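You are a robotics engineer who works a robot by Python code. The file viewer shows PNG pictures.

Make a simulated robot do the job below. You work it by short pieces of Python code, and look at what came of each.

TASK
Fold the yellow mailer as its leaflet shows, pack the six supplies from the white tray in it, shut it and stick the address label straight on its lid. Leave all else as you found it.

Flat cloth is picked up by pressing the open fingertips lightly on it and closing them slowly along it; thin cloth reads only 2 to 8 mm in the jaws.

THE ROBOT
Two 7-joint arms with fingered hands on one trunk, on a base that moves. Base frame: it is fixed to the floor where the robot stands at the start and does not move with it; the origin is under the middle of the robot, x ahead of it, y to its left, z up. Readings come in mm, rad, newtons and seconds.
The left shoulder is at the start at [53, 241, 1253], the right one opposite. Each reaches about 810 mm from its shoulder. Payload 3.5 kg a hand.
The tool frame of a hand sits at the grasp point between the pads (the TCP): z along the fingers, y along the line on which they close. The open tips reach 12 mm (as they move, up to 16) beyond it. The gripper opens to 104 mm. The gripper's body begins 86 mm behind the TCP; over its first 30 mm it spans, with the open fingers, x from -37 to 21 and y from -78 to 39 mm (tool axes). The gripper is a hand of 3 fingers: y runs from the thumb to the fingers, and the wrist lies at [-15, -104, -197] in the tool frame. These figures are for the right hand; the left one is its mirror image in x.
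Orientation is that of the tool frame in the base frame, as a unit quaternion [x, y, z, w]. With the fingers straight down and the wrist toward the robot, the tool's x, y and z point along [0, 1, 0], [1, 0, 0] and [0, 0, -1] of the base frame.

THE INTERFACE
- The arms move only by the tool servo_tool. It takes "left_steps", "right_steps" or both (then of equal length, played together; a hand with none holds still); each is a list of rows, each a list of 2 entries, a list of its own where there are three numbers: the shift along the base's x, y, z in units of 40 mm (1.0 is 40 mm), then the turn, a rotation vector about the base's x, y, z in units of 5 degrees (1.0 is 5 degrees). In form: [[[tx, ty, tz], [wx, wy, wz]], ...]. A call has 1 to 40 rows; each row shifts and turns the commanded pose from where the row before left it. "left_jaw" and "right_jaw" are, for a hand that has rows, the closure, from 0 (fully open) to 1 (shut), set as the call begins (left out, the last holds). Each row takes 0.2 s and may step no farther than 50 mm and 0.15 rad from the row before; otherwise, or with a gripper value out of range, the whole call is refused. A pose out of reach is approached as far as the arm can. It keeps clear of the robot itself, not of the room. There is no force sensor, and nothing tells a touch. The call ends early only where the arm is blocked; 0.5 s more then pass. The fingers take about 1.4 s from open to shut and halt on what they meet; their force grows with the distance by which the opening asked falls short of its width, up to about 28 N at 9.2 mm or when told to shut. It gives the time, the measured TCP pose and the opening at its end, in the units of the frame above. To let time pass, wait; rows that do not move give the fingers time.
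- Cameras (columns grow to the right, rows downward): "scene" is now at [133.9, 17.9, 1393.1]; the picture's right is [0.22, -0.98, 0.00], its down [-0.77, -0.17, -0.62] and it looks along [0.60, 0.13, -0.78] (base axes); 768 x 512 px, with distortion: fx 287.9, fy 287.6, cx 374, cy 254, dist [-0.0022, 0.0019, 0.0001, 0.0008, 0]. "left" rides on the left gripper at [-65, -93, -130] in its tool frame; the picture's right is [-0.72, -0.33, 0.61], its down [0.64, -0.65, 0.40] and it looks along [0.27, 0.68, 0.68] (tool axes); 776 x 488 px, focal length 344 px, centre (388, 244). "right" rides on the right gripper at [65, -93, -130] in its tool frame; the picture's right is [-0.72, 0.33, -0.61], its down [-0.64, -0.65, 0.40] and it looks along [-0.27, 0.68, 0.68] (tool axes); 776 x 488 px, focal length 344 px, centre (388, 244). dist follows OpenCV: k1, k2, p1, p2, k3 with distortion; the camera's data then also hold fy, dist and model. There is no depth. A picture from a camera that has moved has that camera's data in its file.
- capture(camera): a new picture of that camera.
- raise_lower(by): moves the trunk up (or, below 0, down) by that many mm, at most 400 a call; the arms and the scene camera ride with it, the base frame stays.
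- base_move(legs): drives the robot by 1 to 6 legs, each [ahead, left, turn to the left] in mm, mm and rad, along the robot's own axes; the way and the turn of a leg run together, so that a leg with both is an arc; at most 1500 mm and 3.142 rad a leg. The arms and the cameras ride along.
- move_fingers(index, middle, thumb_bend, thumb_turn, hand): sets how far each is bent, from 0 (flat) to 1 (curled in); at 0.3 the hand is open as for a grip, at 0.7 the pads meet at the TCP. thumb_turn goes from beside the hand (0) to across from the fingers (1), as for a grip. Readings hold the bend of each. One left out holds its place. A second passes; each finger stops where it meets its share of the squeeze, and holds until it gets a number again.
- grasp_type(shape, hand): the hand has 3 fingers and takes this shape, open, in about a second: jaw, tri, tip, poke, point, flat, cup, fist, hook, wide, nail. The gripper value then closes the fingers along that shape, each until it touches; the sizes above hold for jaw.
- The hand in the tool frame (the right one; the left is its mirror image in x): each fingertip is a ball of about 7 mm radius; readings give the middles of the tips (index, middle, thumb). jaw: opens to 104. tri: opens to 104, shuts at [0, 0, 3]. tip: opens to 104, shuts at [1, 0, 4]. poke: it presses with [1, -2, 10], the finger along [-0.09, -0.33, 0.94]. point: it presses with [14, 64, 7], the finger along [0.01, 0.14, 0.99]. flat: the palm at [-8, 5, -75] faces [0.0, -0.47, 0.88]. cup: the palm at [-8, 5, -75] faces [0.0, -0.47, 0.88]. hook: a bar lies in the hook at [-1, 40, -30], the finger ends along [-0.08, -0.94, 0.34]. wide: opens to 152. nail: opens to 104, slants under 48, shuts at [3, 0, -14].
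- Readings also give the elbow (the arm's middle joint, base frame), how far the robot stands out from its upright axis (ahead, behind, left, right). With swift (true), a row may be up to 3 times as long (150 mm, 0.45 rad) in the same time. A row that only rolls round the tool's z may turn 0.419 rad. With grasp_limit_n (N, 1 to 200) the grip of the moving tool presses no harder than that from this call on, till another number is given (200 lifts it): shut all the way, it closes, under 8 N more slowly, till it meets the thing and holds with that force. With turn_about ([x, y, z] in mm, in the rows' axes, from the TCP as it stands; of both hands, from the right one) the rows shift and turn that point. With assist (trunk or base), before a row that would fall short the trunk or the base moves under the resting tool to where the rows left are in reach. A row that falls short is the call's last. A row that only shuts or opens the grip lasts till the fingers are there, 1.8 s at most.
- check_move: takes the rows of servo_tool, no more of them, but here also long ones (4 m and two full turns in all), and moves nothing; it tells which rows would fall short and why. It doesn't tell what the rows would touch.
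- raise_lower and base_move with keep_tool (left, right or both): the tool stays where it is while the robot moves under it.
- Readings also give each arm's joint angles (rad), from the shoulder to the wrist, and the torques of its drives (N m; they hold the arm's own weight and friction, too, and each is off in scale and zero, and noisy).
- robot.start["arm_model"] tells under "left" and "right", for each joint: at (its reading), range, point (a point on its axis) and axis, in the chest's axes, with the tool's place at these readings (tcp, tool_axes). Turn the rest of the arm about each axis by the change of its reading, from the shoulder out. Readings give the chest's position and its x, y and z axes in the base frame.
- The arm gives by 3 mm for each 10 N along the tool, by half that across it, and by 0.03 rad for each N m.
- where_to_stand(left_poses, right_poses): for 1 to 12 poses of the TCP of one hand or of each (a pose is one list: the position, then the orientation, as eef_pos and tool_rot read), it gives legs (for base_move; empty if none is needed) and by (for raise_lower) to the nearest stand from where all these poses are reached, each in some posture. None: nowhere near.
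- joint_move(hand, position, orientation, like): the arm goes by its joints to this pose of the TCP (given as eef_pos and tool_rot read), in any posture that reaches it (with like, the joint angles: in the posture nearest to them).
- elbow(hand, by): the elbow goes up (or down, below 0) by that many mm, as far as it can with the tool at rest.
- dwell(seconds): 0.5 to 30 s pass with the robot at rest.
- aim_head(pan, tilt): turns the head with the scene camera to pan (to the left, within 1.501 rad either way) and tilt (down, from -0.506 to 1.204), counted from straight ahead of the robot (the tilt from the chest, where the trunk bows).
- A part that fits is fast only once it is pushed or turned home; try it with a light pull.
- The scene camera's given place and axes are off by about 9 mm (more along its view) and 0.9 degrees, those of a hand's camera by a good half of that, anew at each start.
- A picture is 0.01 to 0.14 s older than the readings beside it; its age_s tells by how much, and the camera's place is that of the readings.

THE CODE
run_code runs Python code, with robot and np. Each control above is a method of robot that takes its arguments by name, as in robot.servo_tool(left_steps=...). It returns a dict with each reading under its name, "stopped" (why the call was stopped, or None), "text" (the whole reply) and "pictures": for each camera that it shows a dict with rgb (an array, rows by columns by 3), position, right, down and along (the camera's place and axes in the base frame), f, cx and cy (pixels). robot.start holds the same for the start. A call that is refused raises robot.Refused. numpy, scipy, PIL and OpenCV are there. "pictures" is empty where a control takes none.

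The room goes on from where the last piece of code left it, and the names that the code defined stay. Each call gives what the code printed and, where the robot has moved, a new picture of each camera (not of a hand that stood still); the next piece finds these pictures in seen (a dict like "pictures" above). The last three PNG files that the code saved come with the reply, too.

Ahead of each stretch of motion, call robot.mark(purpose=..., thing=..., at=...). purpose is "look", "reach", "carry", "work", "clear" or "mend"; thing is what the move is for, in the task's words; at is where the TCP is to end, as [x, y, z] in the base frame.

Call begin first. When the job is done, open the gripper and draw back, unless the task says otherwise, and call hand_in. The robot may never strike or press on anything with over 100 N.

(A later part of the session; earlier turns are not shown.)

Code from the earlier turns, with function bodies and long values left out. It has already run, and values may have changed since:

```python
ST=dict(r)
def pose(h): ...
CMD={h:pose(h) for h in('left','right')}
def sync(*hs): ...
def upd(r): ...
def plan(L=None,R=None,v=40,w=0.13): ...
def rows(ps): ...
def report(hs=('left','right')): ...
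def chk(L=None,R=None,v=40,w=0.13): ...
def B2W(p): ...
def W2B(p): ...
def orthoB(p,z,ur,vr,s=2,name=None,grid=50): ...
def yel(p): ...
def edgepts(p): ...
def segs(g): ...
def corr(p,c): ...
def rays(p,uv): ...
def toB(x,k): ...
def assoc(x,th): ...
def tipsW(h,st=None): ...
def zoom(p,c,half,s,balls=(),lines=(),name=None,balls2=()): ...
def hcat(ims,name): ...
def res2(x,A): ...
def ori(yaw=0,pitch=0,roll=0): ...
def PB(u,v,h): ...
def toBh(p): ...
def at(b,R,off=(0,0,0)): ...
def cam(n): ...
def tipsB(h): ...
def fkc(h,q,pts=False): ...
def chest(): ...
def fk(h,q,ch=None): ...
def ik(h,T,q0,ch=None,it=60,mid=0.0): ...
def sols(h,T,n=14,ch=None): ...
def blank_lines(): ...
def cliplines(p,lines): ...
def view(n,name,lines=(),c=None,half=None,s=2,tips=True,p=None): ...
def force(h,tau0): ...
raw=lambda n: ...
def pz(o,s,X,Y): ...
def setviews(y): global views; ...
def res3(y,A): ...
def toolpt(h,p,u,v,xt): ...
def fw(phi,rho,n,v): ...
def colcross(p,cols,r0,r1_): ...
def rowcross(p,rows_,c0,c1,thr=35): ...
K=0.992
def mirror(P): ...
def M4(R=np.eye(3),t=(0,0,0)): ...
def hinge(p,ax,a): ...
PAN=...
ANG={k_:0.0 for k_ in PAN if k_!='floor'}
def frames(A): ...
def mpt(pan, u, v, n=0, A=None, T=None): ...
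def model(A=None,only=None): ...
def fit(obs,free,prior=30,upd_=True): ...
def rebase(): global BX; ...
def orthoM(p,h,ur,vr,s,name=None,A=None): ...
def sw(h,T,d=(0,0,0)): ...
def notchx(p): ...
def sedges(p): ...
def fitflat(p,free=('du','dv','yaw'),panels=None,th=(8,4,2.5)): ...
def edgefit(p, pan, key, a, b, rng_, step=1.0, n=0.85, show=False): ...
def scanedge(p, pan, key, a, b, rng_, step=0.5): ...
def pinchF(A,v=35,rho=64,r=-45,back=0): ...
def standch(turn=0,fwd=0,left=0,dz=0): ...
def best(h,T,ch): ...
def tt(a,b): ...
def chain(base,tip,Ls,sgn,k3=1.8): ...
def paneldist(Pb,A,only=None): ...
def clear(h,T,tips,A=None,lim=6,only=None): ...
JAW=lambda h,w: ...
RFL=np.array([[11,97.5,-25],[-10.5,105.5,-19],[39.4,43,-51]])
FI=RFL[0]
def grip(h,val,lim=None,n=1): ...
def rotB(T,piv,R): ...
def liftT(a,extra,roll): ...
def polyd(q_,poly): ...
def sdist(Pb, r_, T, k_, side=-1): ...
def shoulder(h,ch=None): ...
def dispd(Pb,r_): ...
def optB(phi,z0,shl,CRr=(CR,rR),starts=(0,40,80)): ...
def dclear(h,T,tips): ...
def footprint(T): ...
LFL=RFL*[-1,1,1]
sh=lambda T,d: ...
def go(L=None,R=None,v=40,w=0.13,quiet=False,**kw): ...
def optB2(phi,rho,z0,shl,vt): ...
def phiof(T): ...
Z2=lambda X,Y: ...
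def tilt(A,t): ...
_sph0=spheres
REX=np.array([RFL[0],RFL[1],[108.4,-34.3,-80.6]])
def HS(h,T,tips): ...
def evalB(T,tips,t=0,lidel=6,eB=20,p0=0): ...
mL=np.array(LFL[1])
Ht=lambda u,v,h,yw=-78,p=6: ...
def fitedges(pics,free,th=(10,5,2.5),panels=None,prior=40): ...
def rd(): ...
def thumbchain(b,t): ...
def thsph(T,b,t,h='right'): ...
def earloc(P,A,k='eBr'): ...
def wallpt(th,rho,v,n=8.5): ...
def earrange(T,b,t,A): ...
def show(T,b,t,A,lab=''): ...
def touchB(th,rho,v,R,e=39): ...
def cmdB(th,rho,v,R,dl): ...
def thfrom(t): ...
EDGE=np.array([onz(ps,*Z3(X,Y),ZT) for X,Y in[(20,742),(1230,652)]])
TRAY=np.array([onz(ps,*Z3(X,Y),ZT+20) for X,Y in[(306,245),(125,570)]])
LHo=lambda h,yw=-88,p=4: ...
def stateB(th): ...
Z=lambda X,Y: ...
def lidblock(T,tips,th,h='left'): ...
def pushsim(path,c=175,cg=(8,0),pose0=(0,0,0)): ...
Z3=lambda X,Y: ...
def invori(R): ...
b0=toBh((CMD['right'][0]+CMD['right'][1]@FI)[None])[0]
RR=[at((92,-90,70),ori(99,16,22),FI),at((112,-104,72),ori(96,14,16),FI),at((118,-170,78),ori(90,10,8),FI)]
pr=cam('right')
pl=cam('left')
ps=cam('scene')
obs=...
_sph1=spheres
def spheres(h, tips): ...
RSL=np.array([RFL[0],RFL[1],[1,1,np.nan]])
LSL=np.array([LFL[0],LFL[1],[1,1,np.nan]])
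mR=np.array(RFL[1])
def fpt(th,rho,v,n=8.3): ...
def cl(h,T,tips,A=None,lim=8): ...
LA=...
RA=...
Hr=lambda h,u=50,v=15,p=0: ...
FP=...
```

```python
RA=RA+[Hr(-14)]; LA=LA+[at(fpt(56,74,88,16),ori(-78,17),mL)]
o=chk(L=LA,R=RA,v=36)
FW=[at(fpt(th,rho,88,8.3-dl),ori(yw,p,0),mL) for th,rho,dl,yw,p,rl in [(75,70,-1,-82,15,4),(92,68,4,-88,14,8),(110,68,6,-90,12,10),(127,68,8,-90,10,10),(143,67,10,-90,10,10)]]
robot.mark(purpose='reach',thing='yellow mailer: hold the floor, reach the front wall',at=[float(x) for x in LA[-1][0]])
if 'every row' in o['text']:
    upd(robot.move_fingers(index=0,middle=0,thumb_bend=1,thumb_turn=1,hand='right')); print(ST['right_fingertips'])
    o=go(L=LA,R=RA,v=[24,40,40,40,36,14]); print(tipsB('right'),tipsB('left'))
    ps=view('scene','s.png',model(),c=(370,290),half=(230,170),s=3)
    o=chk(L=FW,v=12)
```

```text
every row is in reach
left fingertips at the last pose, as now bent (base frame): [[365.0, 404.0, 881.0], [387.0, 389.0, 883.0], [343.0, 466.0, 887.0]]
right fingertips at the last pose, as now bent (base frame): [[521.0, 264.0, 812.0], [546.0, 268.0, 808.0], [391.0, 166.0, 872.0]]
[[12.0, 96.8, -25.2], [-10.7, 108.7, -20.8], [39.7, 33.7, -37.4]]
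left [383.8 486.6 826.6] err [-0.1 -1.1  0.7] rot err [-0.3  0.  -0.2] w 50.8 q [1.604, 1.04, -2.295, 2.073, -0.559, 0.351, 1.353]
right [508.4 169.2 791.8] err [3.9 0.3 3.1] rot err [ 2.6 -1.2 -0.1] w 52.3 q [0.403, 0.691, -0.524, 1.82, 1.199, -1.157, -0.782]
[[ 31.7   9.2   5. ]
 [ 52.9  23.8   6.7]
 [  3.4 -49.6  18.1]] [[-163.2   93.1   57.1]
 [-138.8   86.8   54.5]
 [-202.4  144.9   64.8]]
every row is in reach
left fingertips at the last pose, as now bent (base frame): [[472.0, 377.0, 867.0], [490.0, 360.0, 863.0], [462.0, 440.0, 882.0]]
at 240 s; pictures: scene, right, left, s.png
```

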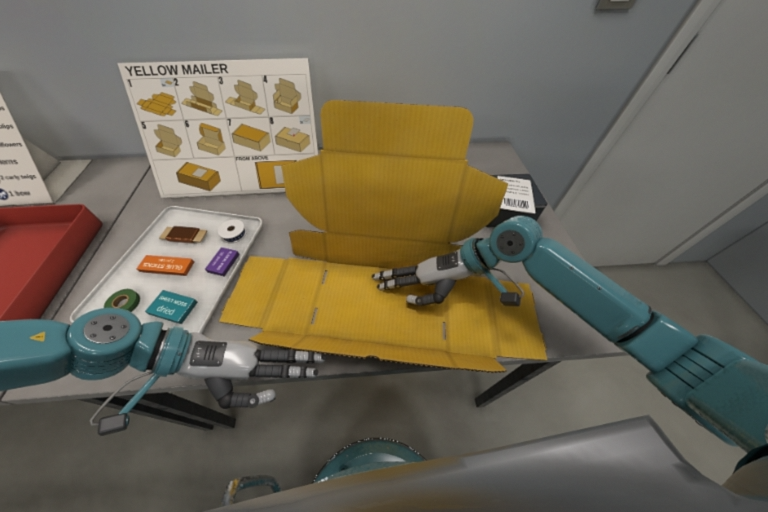

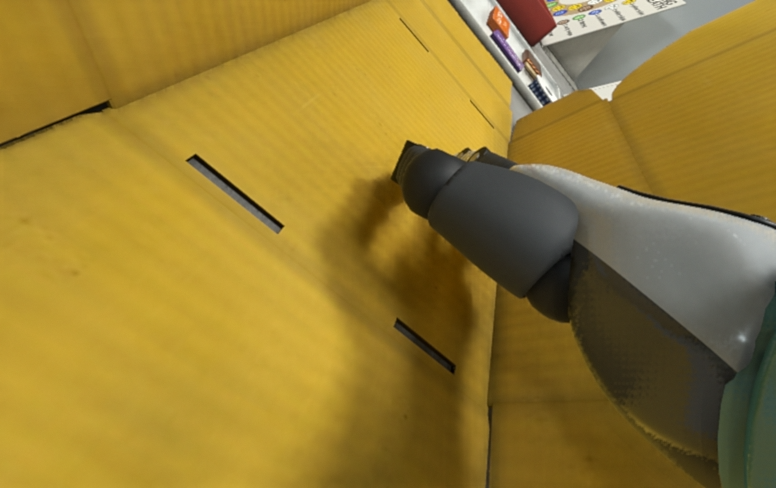

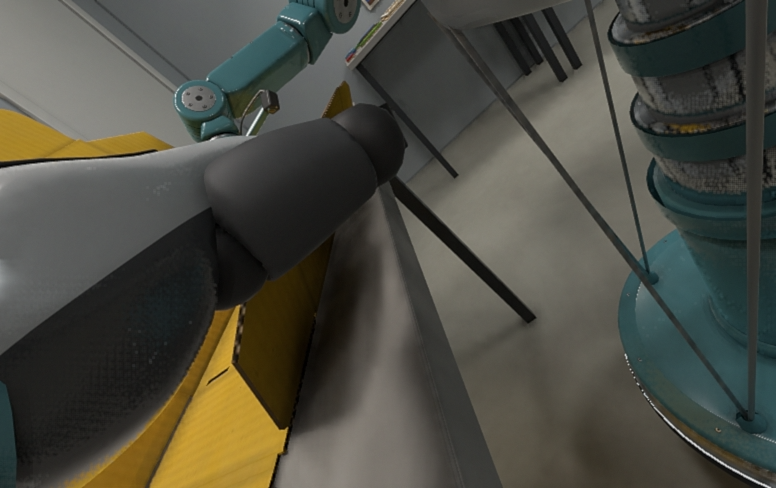

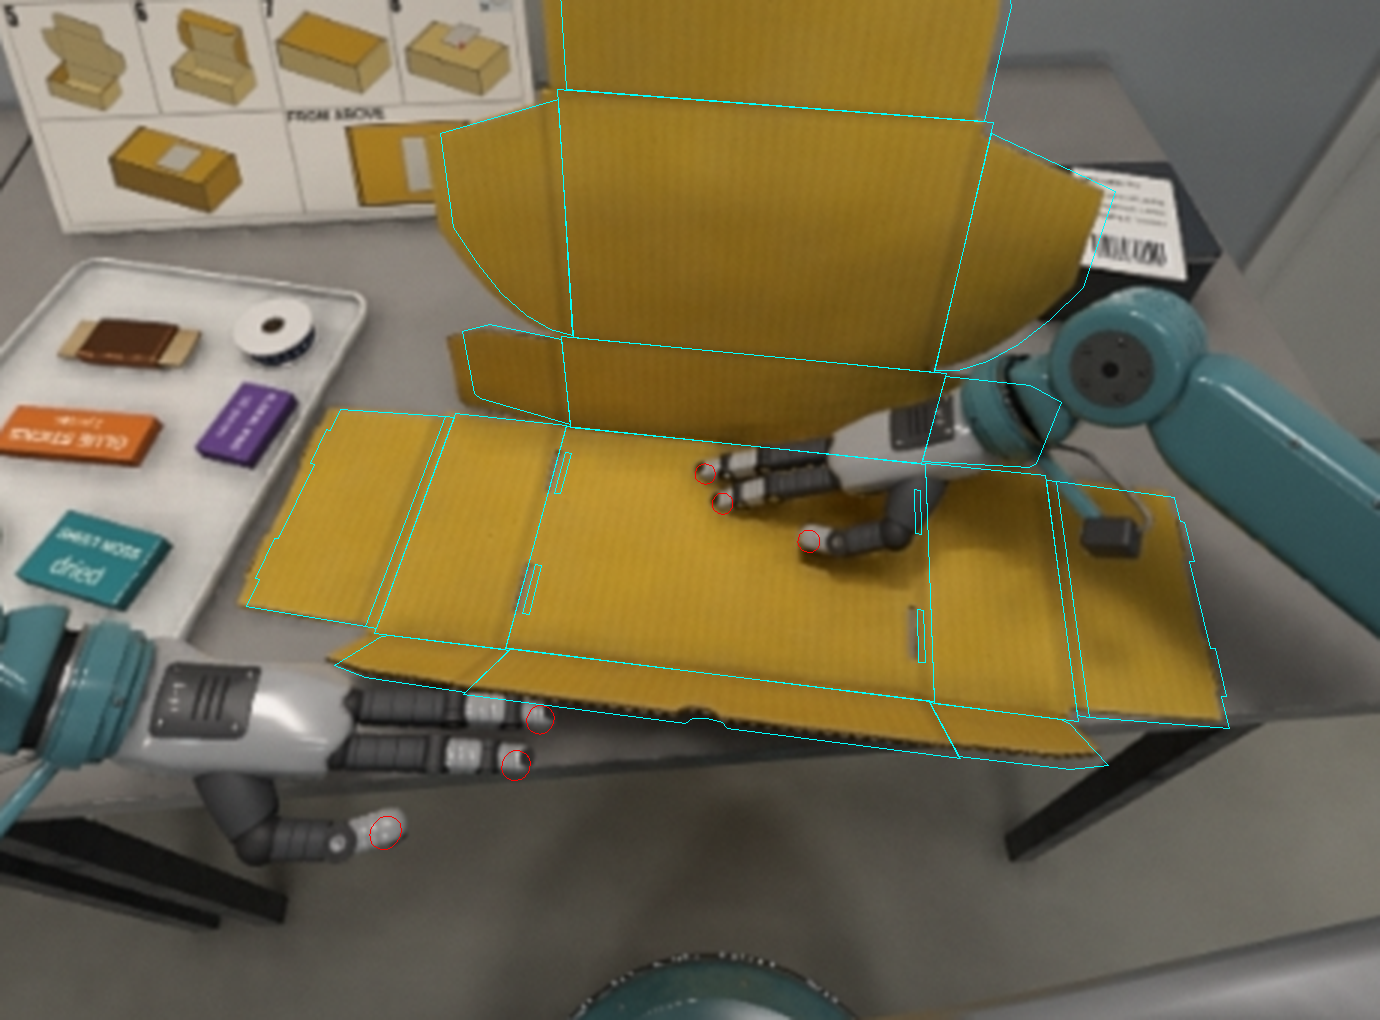

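```python
print(ST['right_bend'],ST['right_fingertips'])
RT=np.array([RFL[0],RFL[1],[1,ST['right_bend'][3],np.nan]])
for th in(135,143): print(cl('right',pose('right'),RT,dict(ANG,F=th),12))
robot.mark(purpose='work',thing='yellow mailer: crease the front wall',at=[float(x) for x in FW[-1][0]])
o=go(L=FW,v=12,w=0.08); print(tipsB('left'),tipsB('right'))
ps=view('scene','s.png',model(dict(ANG,F=142)),c=(370,290),half=(230,150),s=3); pr=view('right','r.png',model(dict(ANG,F=142)),s=1.5)
```

```text
[0.0, 0.0, 0.99, 0.07] [[11.4, 99.9, -30.1], [-9.7, 114.6, -30.9], [39.5, 41.8, -46.3]]
{'floor': ('idx3', -7.1), 'table': ('mid3', -12.9)}
{'floor': ('idx3', -7.1), 'F': ('th1', 10.1), 'table': ('mid3', -12.9)}
left [508.  459.7 827.4] err [-1.8  0.5  2.9] rot err [-1.4  0.  -0.9] w 50.8 q [1.627, 0.644, -2.155, 1.522, -0.476, 0.75, 1.36]
[[-55.7  99.6  48.8]
 [-36.9  85.9  50.4]
 [-83.5 157.3  61.6]] [[ 29.5  12.9   7.9]
 [ 52.8  22.7   5.7]
 [  3.2 -48.1  22.6]]
at 244 s; pictures: scene, left, s.png, r.png
```

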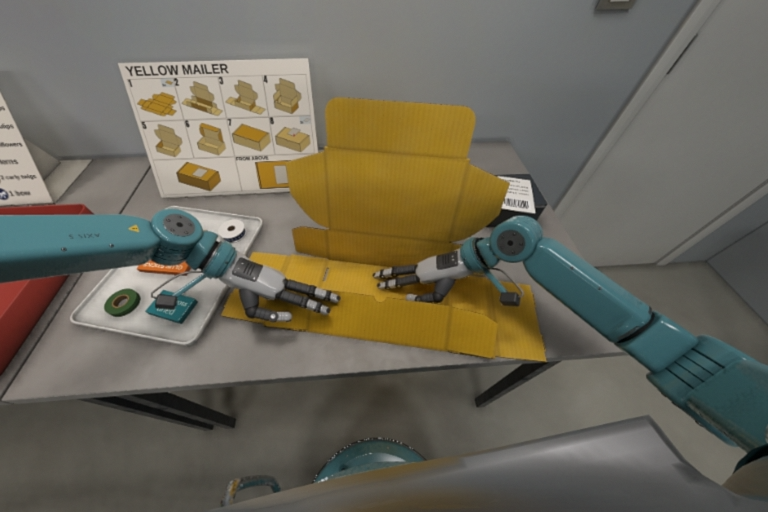

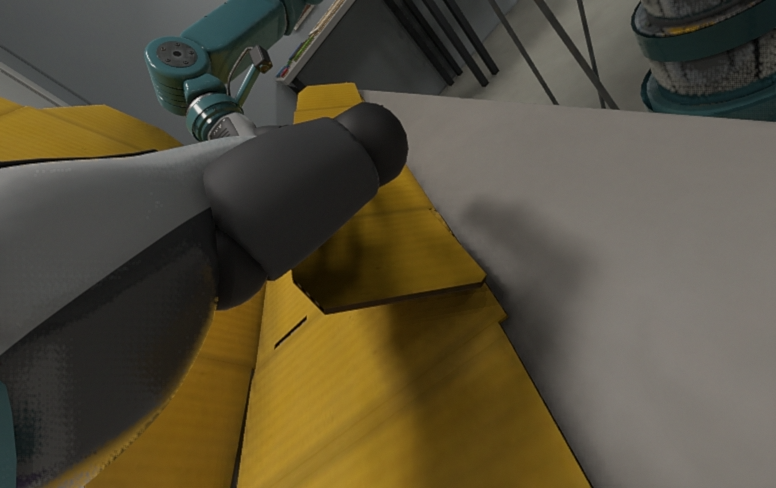

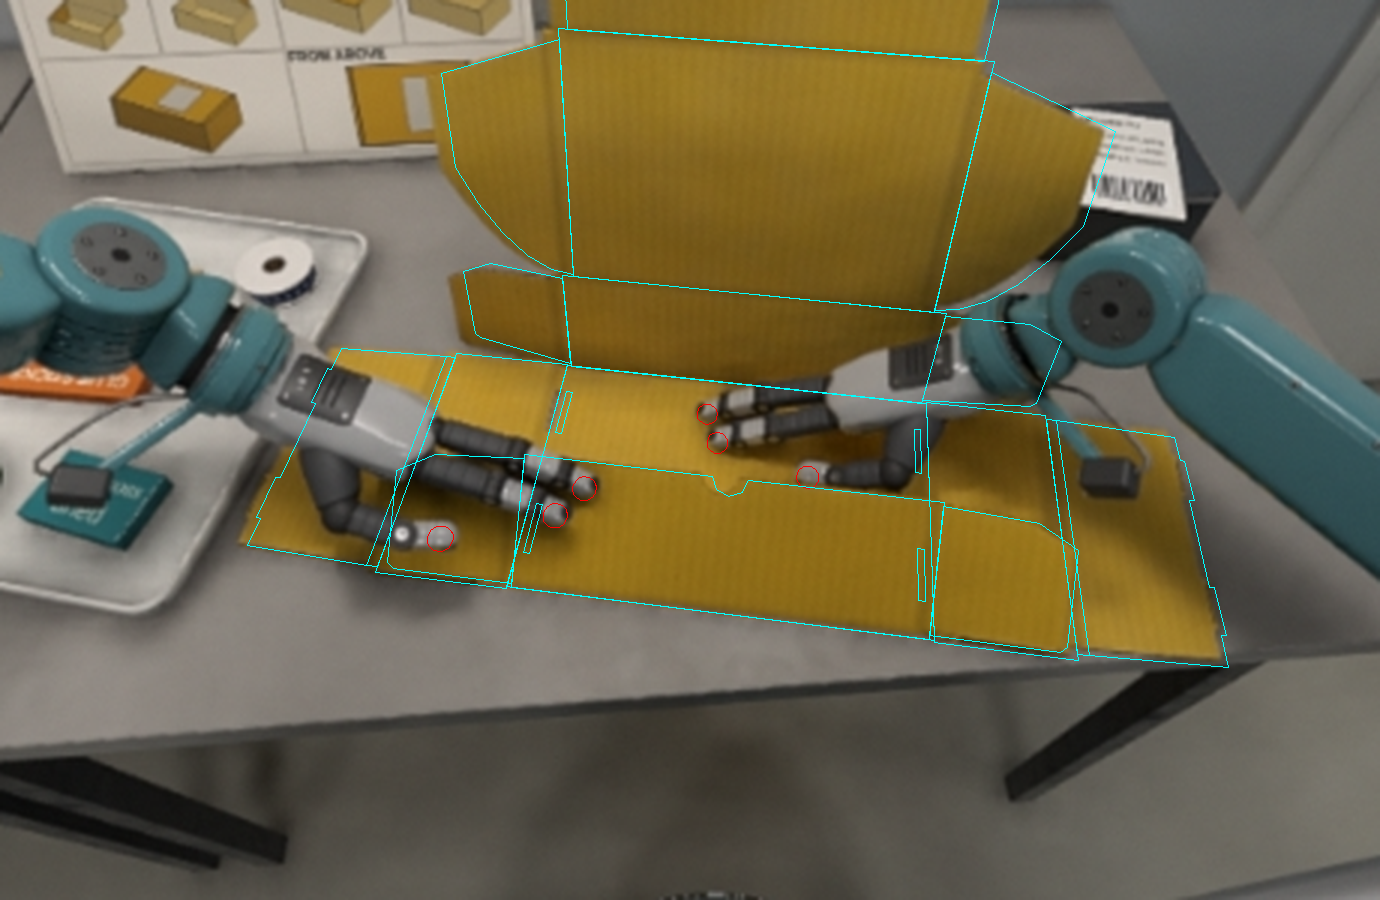

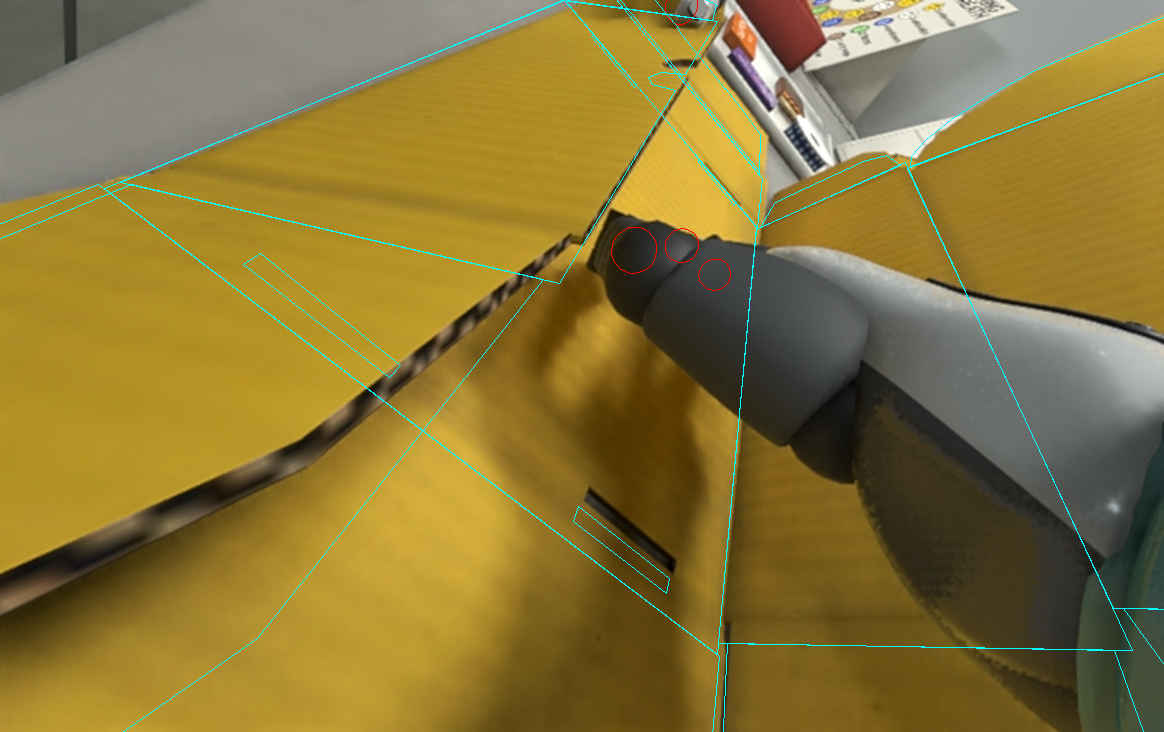

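```python
upd(robot.dwell(seconds=28))
FU=[at(fpt(th,rho,v,8.3-dl),ori(yw,p,0),mL) for th,rho,dl,yw,p,v in [(127,69,4,-90,10,88),(110,70,1,-90,11,88),(92,70,0,-88,12,92),(74,70,-4,-86,12,110)]]
robot.mark(purpose='clear',thing='yellow mailer: let the front wall rise',at=[float(x) for x in FU[-1][0]])
o=go(L=FU,v=8,w=0.08); print(tipsB('left'),tipsB('right'))
ANG.update(F=85)
ps=view('scene','s.png',model(),c=(370,290),half=(230,150),s=3); pr=view('right','r.png',model(),s=1.5); pl=view('left','l.png',model(),s=1.5)
```

```text
left [426.7 504.3 847.5] err [-0.4 -0.7  1.6] rot err [-0.4 -0.3 -0. ] w 51.0 q [1.71, 0.976, -2.238, 1.946, -0.665, 0.592, 1.489]
[[-139.4  118.8   70.7]
 [-115.1  109.1   67.7]
 [-170.8  174.4   82.6]] [[ 33.8   7.9   4.7]
 [ 56.2  20.4   5.5]
 [  6.6 -48.1  24.3]]
at 276 s; pictures: scene, left, s.png, r.png, l.png
```

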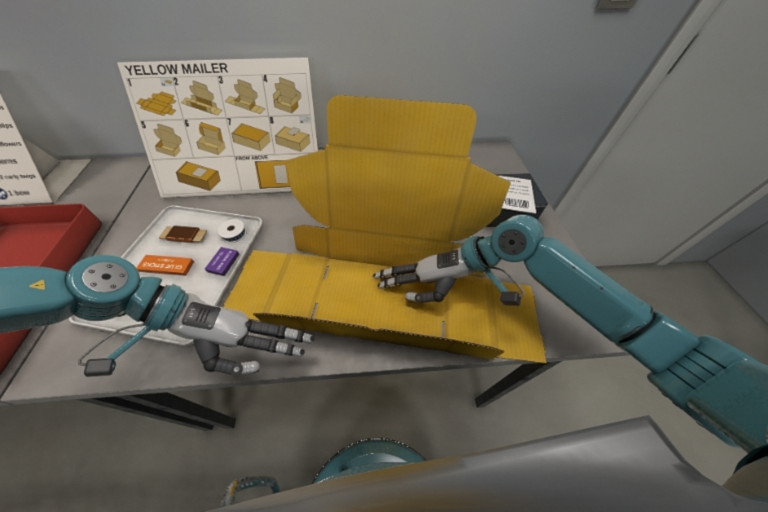

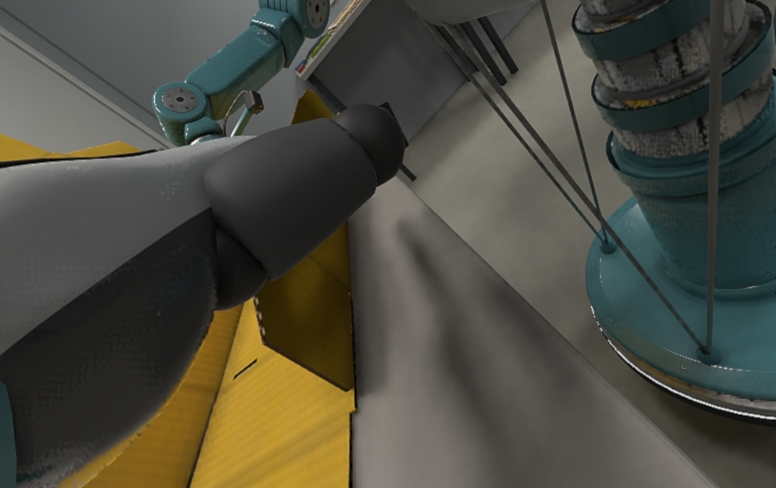

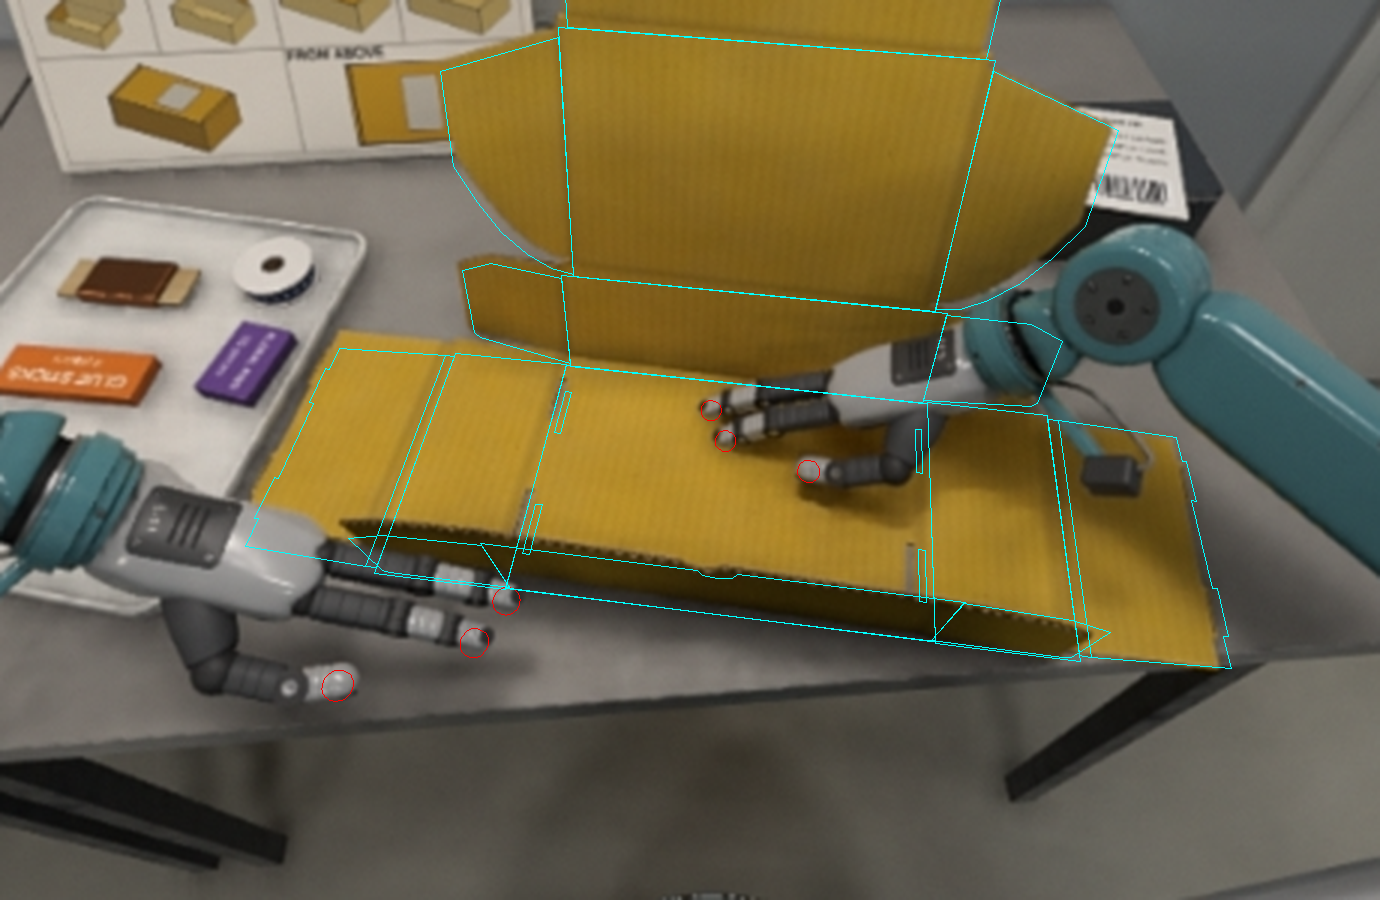

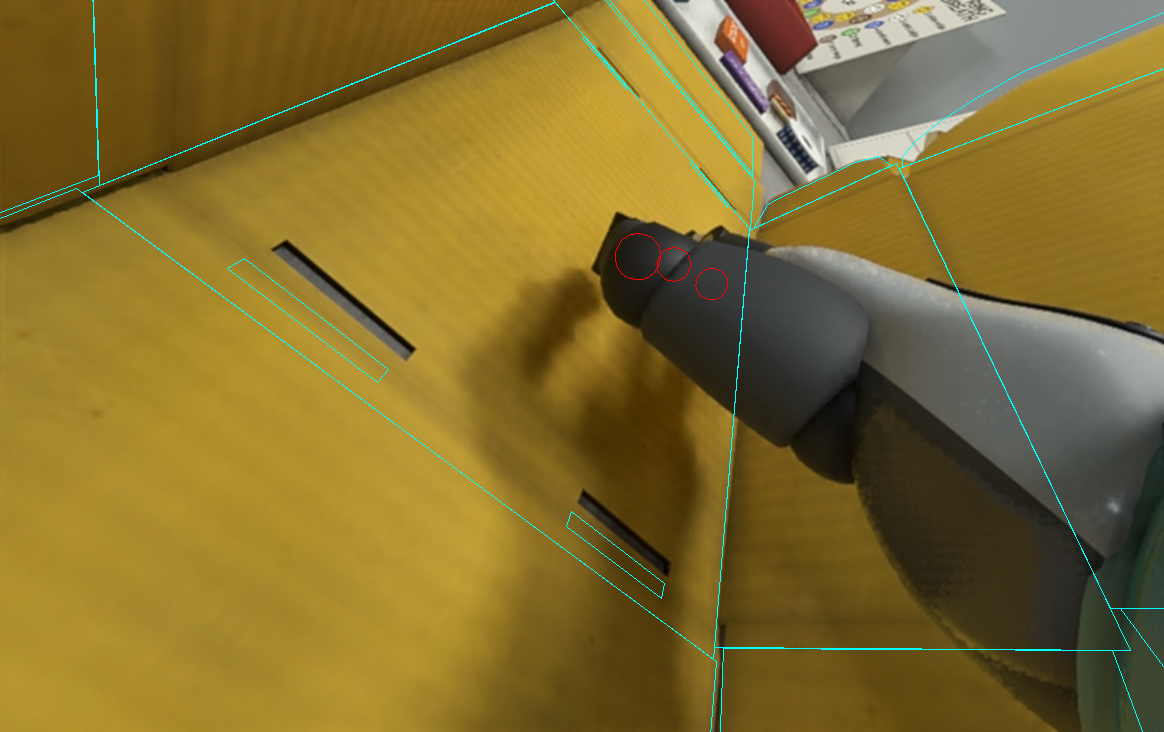

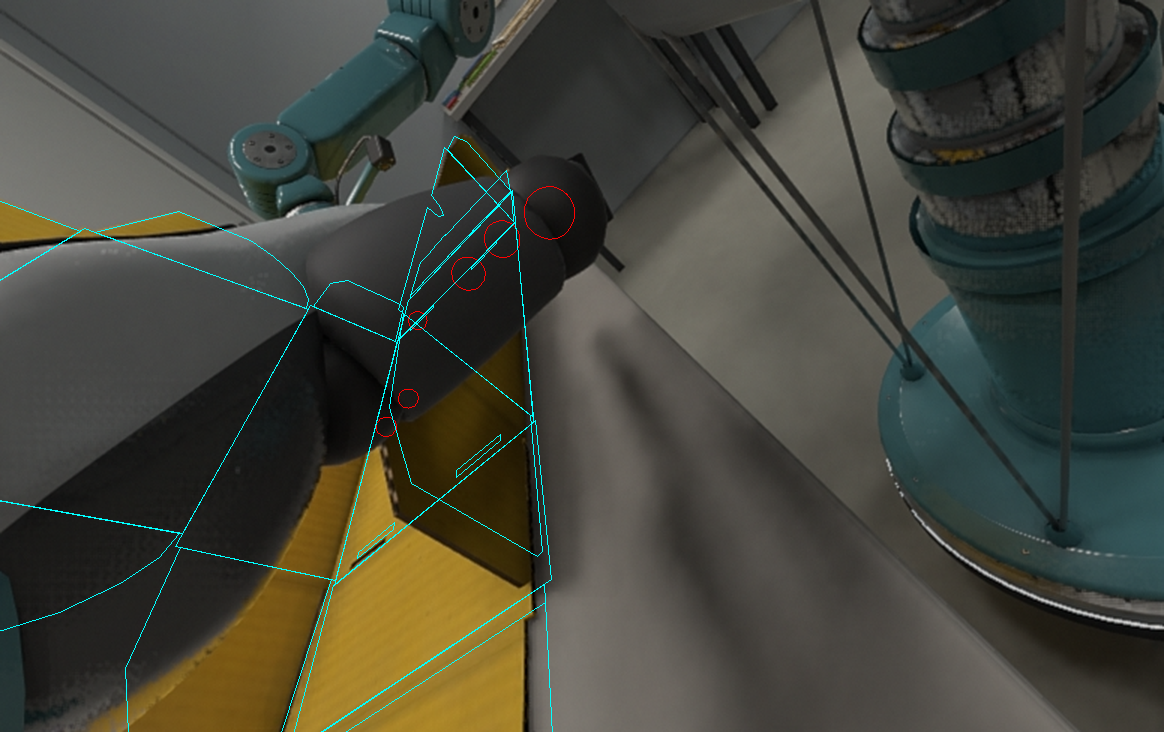

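```python
Z3=lambda X,Y:np.array(pz((140,140),3,X,Y)); Z15=lambda X,Y:np.array(pz((0,0),1.5,X,Y))
obs=[(ps,Z3(339,522),('eFl',-149,208)),(ps,Z3(1098,638),('eFr',-149,-208)),(ps,Z3(340,330),('Il',79,302)),(ps,Z3(1169,434),('Ir',79,-302)),(ps,Z3(1219,668),('Ir',-79,-302)),(ps,Z3(529,488),('floor',-27.5,124)),(ps,Z3(911,543),('floor',-27.5,-124)),(ps,Z3(456,261),('eBl',149,208)),(ps,Z3(1110,132),('Wr',300,-193.5)),(ps,Z3(560,14),('lid',332,120)),
(pr,Z15(279,244),('floor',-62,-124)),(pr,Z15(411,355),('floor',-27.5,-124)),(pr,Z15(581,495),('floor',27.5,-124)),(pr,Z15(668,571),('floor',62,-124)),(pr,Z15(904,174),('lid',168,120)),
(pl,Z15(397,516),('eFl',-149,208)),(pl,Z15(520,586),('eFl',-91,208)),(pl,Z15(535,618),('Sl',-86,215)),(pl,Z15(351,567),('floor',62,124))]
fit(obs,['du','dv','yaw','B','lid','F','eFl','eFr','eBl'],prior=20)
rebase(); print(tipsB('left'),tipsB('right'),toBh(EDGE).round(),toBh(TRAY).round())
print(ST['left_bend'],ST['right_bend'])
```

```text
{'du': 4.3, 'dv': 8.0, 'yaw': -1.2, 'B': 78.2, 'lid': -6.6, 'F': 81.3, 'eFl': 0.2, 'eFr': -0.3, 'eBl': -12.4} res [2.1 2.1 2.1 1.7 1.4 2.1 1.2 0.5 1.8 1.6 3.1 1.5 1.9 0.3 0.1 2.7 5.3 0.2 3.2]
{'o': array([499.62, 273.42,   0.  ]), 'a': np.float64(-18.2397103464578)}
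[[-146.   107.7   70.7]
 [-121.5   98.5   67.7]
 [-178.7  162.6   82.6]] [[ 29.5   0.5   4.7]
 [ 51.7  13.6   5.5]
 [  3.6 -56.   24.3]] [[-210.  328.    0.]
 [ -60. -346.    0.]] [[ 155.  301.   20.]
 [-115.  307.   20.]]
[0.0, 0.0, 0.99, 0.04] [0.0, 0.0, 0.97, 0.07]
at 276 s; pictures: none, as the robot has not moved
```

```python
robot.mark(purpose='reach',thing='yellow mailer: stand square to it for the ears',at=[float(x) for x in pose('left')[0]])
o=upd(robot.base_move(legs=[[6,94,-0.32]],keep_tool='both')); print(o['stopped'],o['text'][:200])
print(ST['robot x, y, heading'],tipsB('left'),tipsB('right'),ST['right_fingertips']); report(['left','right'])
print(toBh(np.array([shoulder(h,chest()) for h in('left','right')])).round())
upd(robot.aim_head(pan=0.0,tilt=0.95))
ps=view('scene','s.png',model(),c=(384,280),half=(260,170),s=3)
```

```text
None time_s: 279.7
left_eef_pos: [426.0, 505.7, 847.3]
left_tool_rot: [0.988, -0.112, -0.009, 0.105]
left_width: 50.6
left_shape: fingers
left_bend: [0.0, 0.0, 0.97, 0.04]
left_fingertips: [[-12.3, 95.6, -
[105.5, 436.2, -0.312] [[-146.9  108.6   70.2]
 [-122.3   99.5   67.1]
 [-178.4  163.3   82.8]] [[ 28.7   1.    5.3]
 [ 51.3  13.8   5.1]
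 [  3.2 -55.4  25.5]] [[11.9, 95.6, -23.6], [-10.9, 107.9, -22.2], [38.0, 41.2, -48.3]]
left [426.  505.7 847.3] err [-1.1  0.7  1.4] rot err [-0.2 -0.3  0.1] w 50.6 q [1.881, 1.14, -2.58, 2.29, -1.044, 0.14, 1.922]
right [511.2 172.3 796.8] err [6.7 3.4 8.1] rot err [ 3.6 -2.2 -0.3] w 49.9 q [0.679, 0.489, -0.648, 1.492, 1.318, -1.325, -1.108]
[[-360.  270.  376.]
 [-356. -211.  376.]]
at 281 s; pictures: scene, s.png
```

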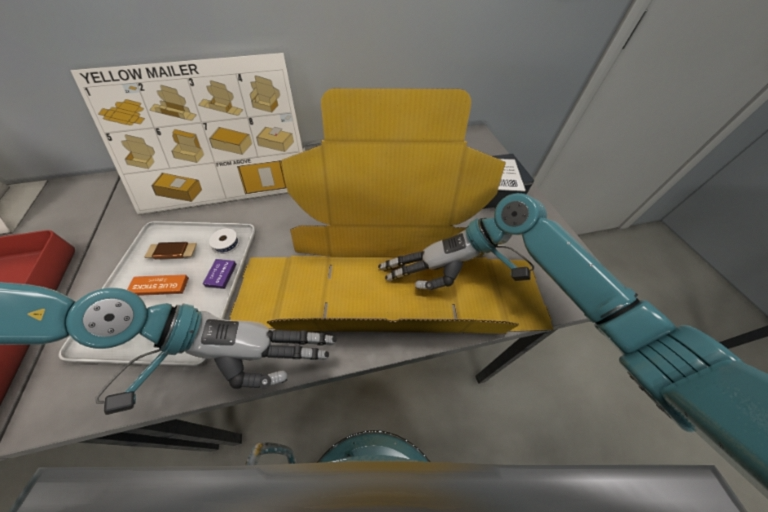

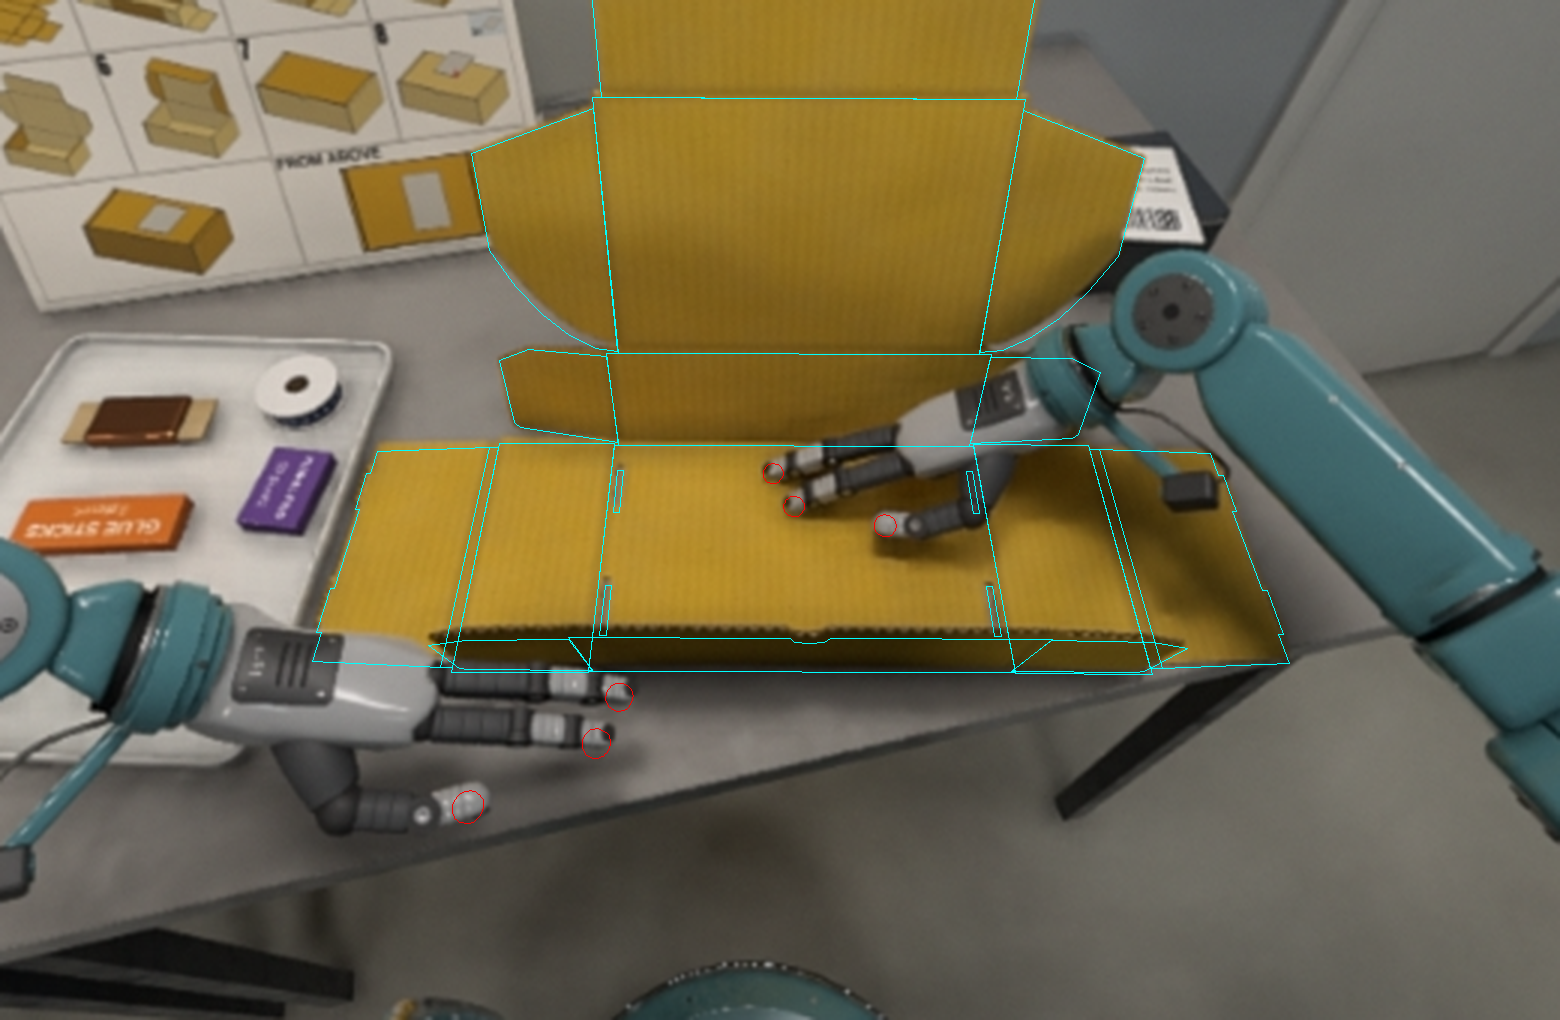

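```python
sync('left','right'); Z3=lambda X,Y:np.array(pz((124,110),3,X,Y)); pl=cam('left'); pr=cam('right')
obs=[(ps,Z3(428,637),('eFl',-149,208)),(ps,Z3(1186,640),('eFr',-149,-208)),(ps,Z3(381,442),('Il',79,302)),(ps,Z3(1213,449),('Ir',79,-302)),(ps,Z3(1289,658),('Ir',-79,-302)),(ps,Z3(607,578),('floor',-27.5,124)),(ps,Z3(989,580),('floor',-27.5,-124)),(ps,Z3(621,464),('floor',62,124)),(ps,Z3(499,357),('eBl',149,208)),(ps,Z3(1147,156),('Wr',300,-193.5)),(ps,Z3(596,91),('lid',332,120)),(ps,Z3(1025,93),('lid',332,-120)),(ps,Z3(473,147),('Wl',300,193.5))]
fit(obs,['du','dv','yaw','B','lid','F','eBl'],prior=10); rebase()
def earpt(k,e,r,rho,n,A=None):
    A=dict(A or ANG); A[k]=e; su=np.sign(PAN[k][0][0]); sv=np.sign(PAN[k][0][1]); return mpt(k,su*(85+rho/K),sv*(128+r/K),-n,A=A)
def touchE(h,k,e,r,hh,R,tips,off,A):
    # tip position at height hh so that the fingers just touch the ear's outer face
    A=dict(A); A[k]=e; F_=frames(A)
    for n in np.arange(45,0,-0.5):
        b=earpt(k,e,r,20,n,A); b[2]=hh; T=at(b,R,off); N,Pb,r_=HS(h,T,tips); kk=np.array([x[:3] in('idx','mid') for x in N]); d=paneldist(Pb[kk],A,[k])[k]-r_[kk]
        if d.min()<0: break
    return n,str(N[kk][d.argmin()])
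def earplan(h,k,rowsE,tips,off,show=True):
    W=[]; wall='B' if k[1]=='B' else 'F'
    for e,th,r,hh,yw,p,dl in rowsE:
        A=dict(ANG); A[wall]=th; R=ori(yw,p); n,who=touchE(h,k,e,r,hh,R,tips,off,A); A[k]=e
        b=earpt(k,e,r,20,n,A); b[2]=hh; T=at(b,R,off); b2=earpt(k,e,r,20,n-dl,A); b2[2]=hh; W.append(at(b2,R,off))
        if show: print(e,b2.round(),who,cl(h,T,tips,A,10),sw(h,W[-1])[0])
    return W
EB=[(-12,78,62,22,-96,8,-12),(0,88,62,22,-98,8,3),(30,91,62,22,-98,6,4),(60,91,60,22,-96,4,4),(90,90,58,22,-92,3,4),(118,86,58,19,-90,2,4),(141,80,58,15,-90,2,4)]
WB=earplan('left','eBl',EB,LFL,mL)
```

```text
{'du': 5.2, 'dv': -0.1, 'yaw': -0.3, 'B': 78.5, 'lid': -6.6, 'F': 81.0, 'eBl': -9.5} res [0.7 0.8 0.5 1.1 0.6 0.9 0.4 0.6 0.2 0.8 0.4 0.6 0.6]
{'o': array([504.52, 271.69,   0.  ]), 'a': np.float64(-18.550095396691013)}
-12 [149. 177.  22.] idx2 {'eBl': ('idx2', -0.2)} 599
0 [110. 189.  22.] idx3 {'eBl': ('idx3', -0.5)} 573
30 [ 66. 188.  22.] idx3 {'eBl': ('idx3', -0.3)} 528
60 [ 34. 160.  22.] idx3 {'eBl': ('idx3', -0.3)} 481
90 [ 26. 131.  22.] mid3 {'eBl': ('mid3', -0.2)} 453
118 [ 33. 103.  19.] mid3 {'floor': ('mid3', 10.0), 'eBl': ('mid3', -0.3)} 447
141 [48. 85. 15.] mid3 {'floor': ('mid3', 6.0), 'eBl': ('mid3', -0.4)} 461
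at 281 s; pictures: none, as the robot has not moved
```

```python
EB[0]=(-9.5,78.5,64,22,-92,9,-5); EB[1]=(2,88,62,22,-95,8,3)
WB=earplan('left','eBl',EB,LFL,mL,show=False); b0=toBh((WB[0][0]+WB[0][1]@mL)[None])[0]; print(b0,[sw('left',T)[0] for T in WB])
AP=[at((-125,205,62),ori(-88,10),mL),at((-85,232,50),ori(-90,9),mL),at((90,232,30),ori(-91,9),mL),at((b0[0],218,24),ori(-92,9),mL)]
print([cl('left',T,LFL) for T in AP])
tr0=toBh((CMD['right'][0]+CMD['right'][1]@mR)[None])[0]; print(tr0,invori(CMD['right'][1]))
HR=at((tr0[0],tr0[1],-15),ori(90,0),mR)
V=[40,40,45,30,20,12,14,14,14,14,12]
o=chk(L=AP+WB,R=[HR],v=V)
robot.mark(purpose='work',thing='yellow mailer: fold the left back ear in',at=[float(x) for x in WB[-1][0]])
if 'every row' in o['text']:
    o=go(L=AP+WB,R=[HR],v=V,w=0.1); print(tipsB('left'),tipsB('right'))
    A=dict(ANG,eBl=140,B=80); ps=view('scene','s.png',model(A),c=(384,280),half=(200,110),s=4); pl=view('left','l.png',model(A),s=1.5)
```

```text
[140.22 183.    22.  ] [580, 561, 528, 481, 453, 447, 461]
[{}, {}, {}, {}]
[46.16 12.1   2.37] (np.float64(91.3), np.float64(4.5), np.float64(-0.9))
left hand would fall short: row 11 (row 11: the arm is stretched; short by 10.0 mm and 0.0 rad; another posture of the arm reaches the last pose; with assist the robot looks for a place from which the rows are in reach)
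left fingertips at the last pose, as now bent (base frame): [[559.0, 354.0, 843.0], [578.0, 337.0, 838.0], [550.0, 415.0, 865.0]]
right fingertips at the last pose, as now bent (base frame): [[528.0, 267.0, 813.0], [558.0, 272.0, 812.0], [486.0, 223.0, 836.0]]
at 281 s; pictures: scene
```

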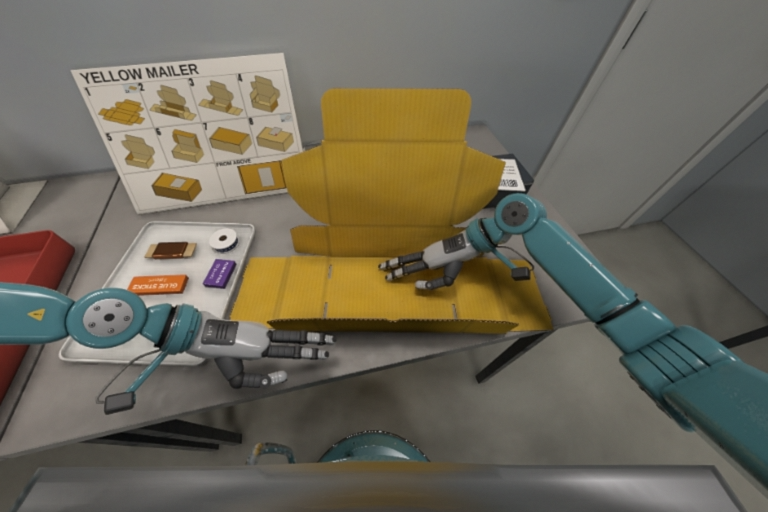

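```python
EB[0]=(-9.5,78.5,66,22,-85,2,-5); EB[1]=(2,88,64,22,-90,3,3); EB[2]=(30,91,62,22,-95,4,4)
WB=earplan('left','eBl',EB,LFL,mL); b0=toBh((WB[0][0]+WB[0][1]@mL)[None])[0]
AP=[at((-125,205,62),ori(-88,8),mL),at((-85,232,50),ori(-88,6),mL),at((90,230,30),ori(-86,3),mL),at((b0[0],214,24),ori(-84,2),mL)]
print([cl('left',T,LFL) for T in AP],[sw('left',T)[0] for T in AP])
o=chk(L=AP+WB,R=[HR],v=V)
if 'every row' in o['text']:
    o=go(L=AP+WB,R=[HR],v=V,w=0.1); print(tipsB('left'),tipsB('right'))
    A=dict(ANG,eBl=140,B=80); ps=view('scene','s.png',model(A),c=(384,280),half=(200,110),s=4); pl=view('left','l.png',model(A),s=1.5)
```

```text
-9.5 [146. 184.  22.] idx2 {'eBl': ('idx2', -0.0)} 546
2 [110. 192.  22.] idx2 {'eBl': ('idx2', -0.4)} 535
30 [ 67. 189.  22.] idx3 {'eBl': ('idx3', -0.1)} 515
60 [ 34. 160.  22.] idx3 {'eBl': ('idx3', -0.3)} 481
90 [ 26. 131.  22.] mid3 {'eBl': ('mid3', -0.2)} 453
118 [ 33. 103.  19.] mid3 {'floor': ('mid3', 10.0), 'eBl': ('mid3', -0.3)} 447
141 [48. 85. 15.] mid3 {'floor': ('mid3', 6.0), 'eBl': ('mid3', -0.4)} 461
[{}, {}, {}, {}] [336, 377, 512, 550]
every row is in reach
left fingertips at the last pose, as now bent (base frame): [[559.0, 354.0, 843.0], [578.0, 337.0, 838.0], [550.0, 415.0, 865.0]]
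right fingertips at the last pose, as now bent (base frame): [[528.0, 267.0, 813.0], [558.0, 272.0, 812.0], [486.0, 223.0, 836.0]]
left [600.8 442.  813.5] err [ 0.6  1.9 -0.5] rot err [0.  0.1 0. ] w 50.2 q [1.592, 0.717, -2.065, 1.499, -0.806, 0.644, 1.796]
right [511.7 175.5 796.8] err [3.1 3.7 9.1] rot err [ 2.6 -1.6 -0.2] w 52.1 q [0.681, 0.483, -0.658, 1.504, 1.286, -1.318, -1.061]
[[ 24.9  97.4  20.3]
 [ 40.1  83.4  19.6]
 [ -1.1 151.8  43.3]] [[ 27.2   7.7   7.3]
 [ 47.8  19.3   4.8]
 [ -2.6 -50.3  23.9]]
at 289 s; pictures: scene, left, s.png, l.png
```

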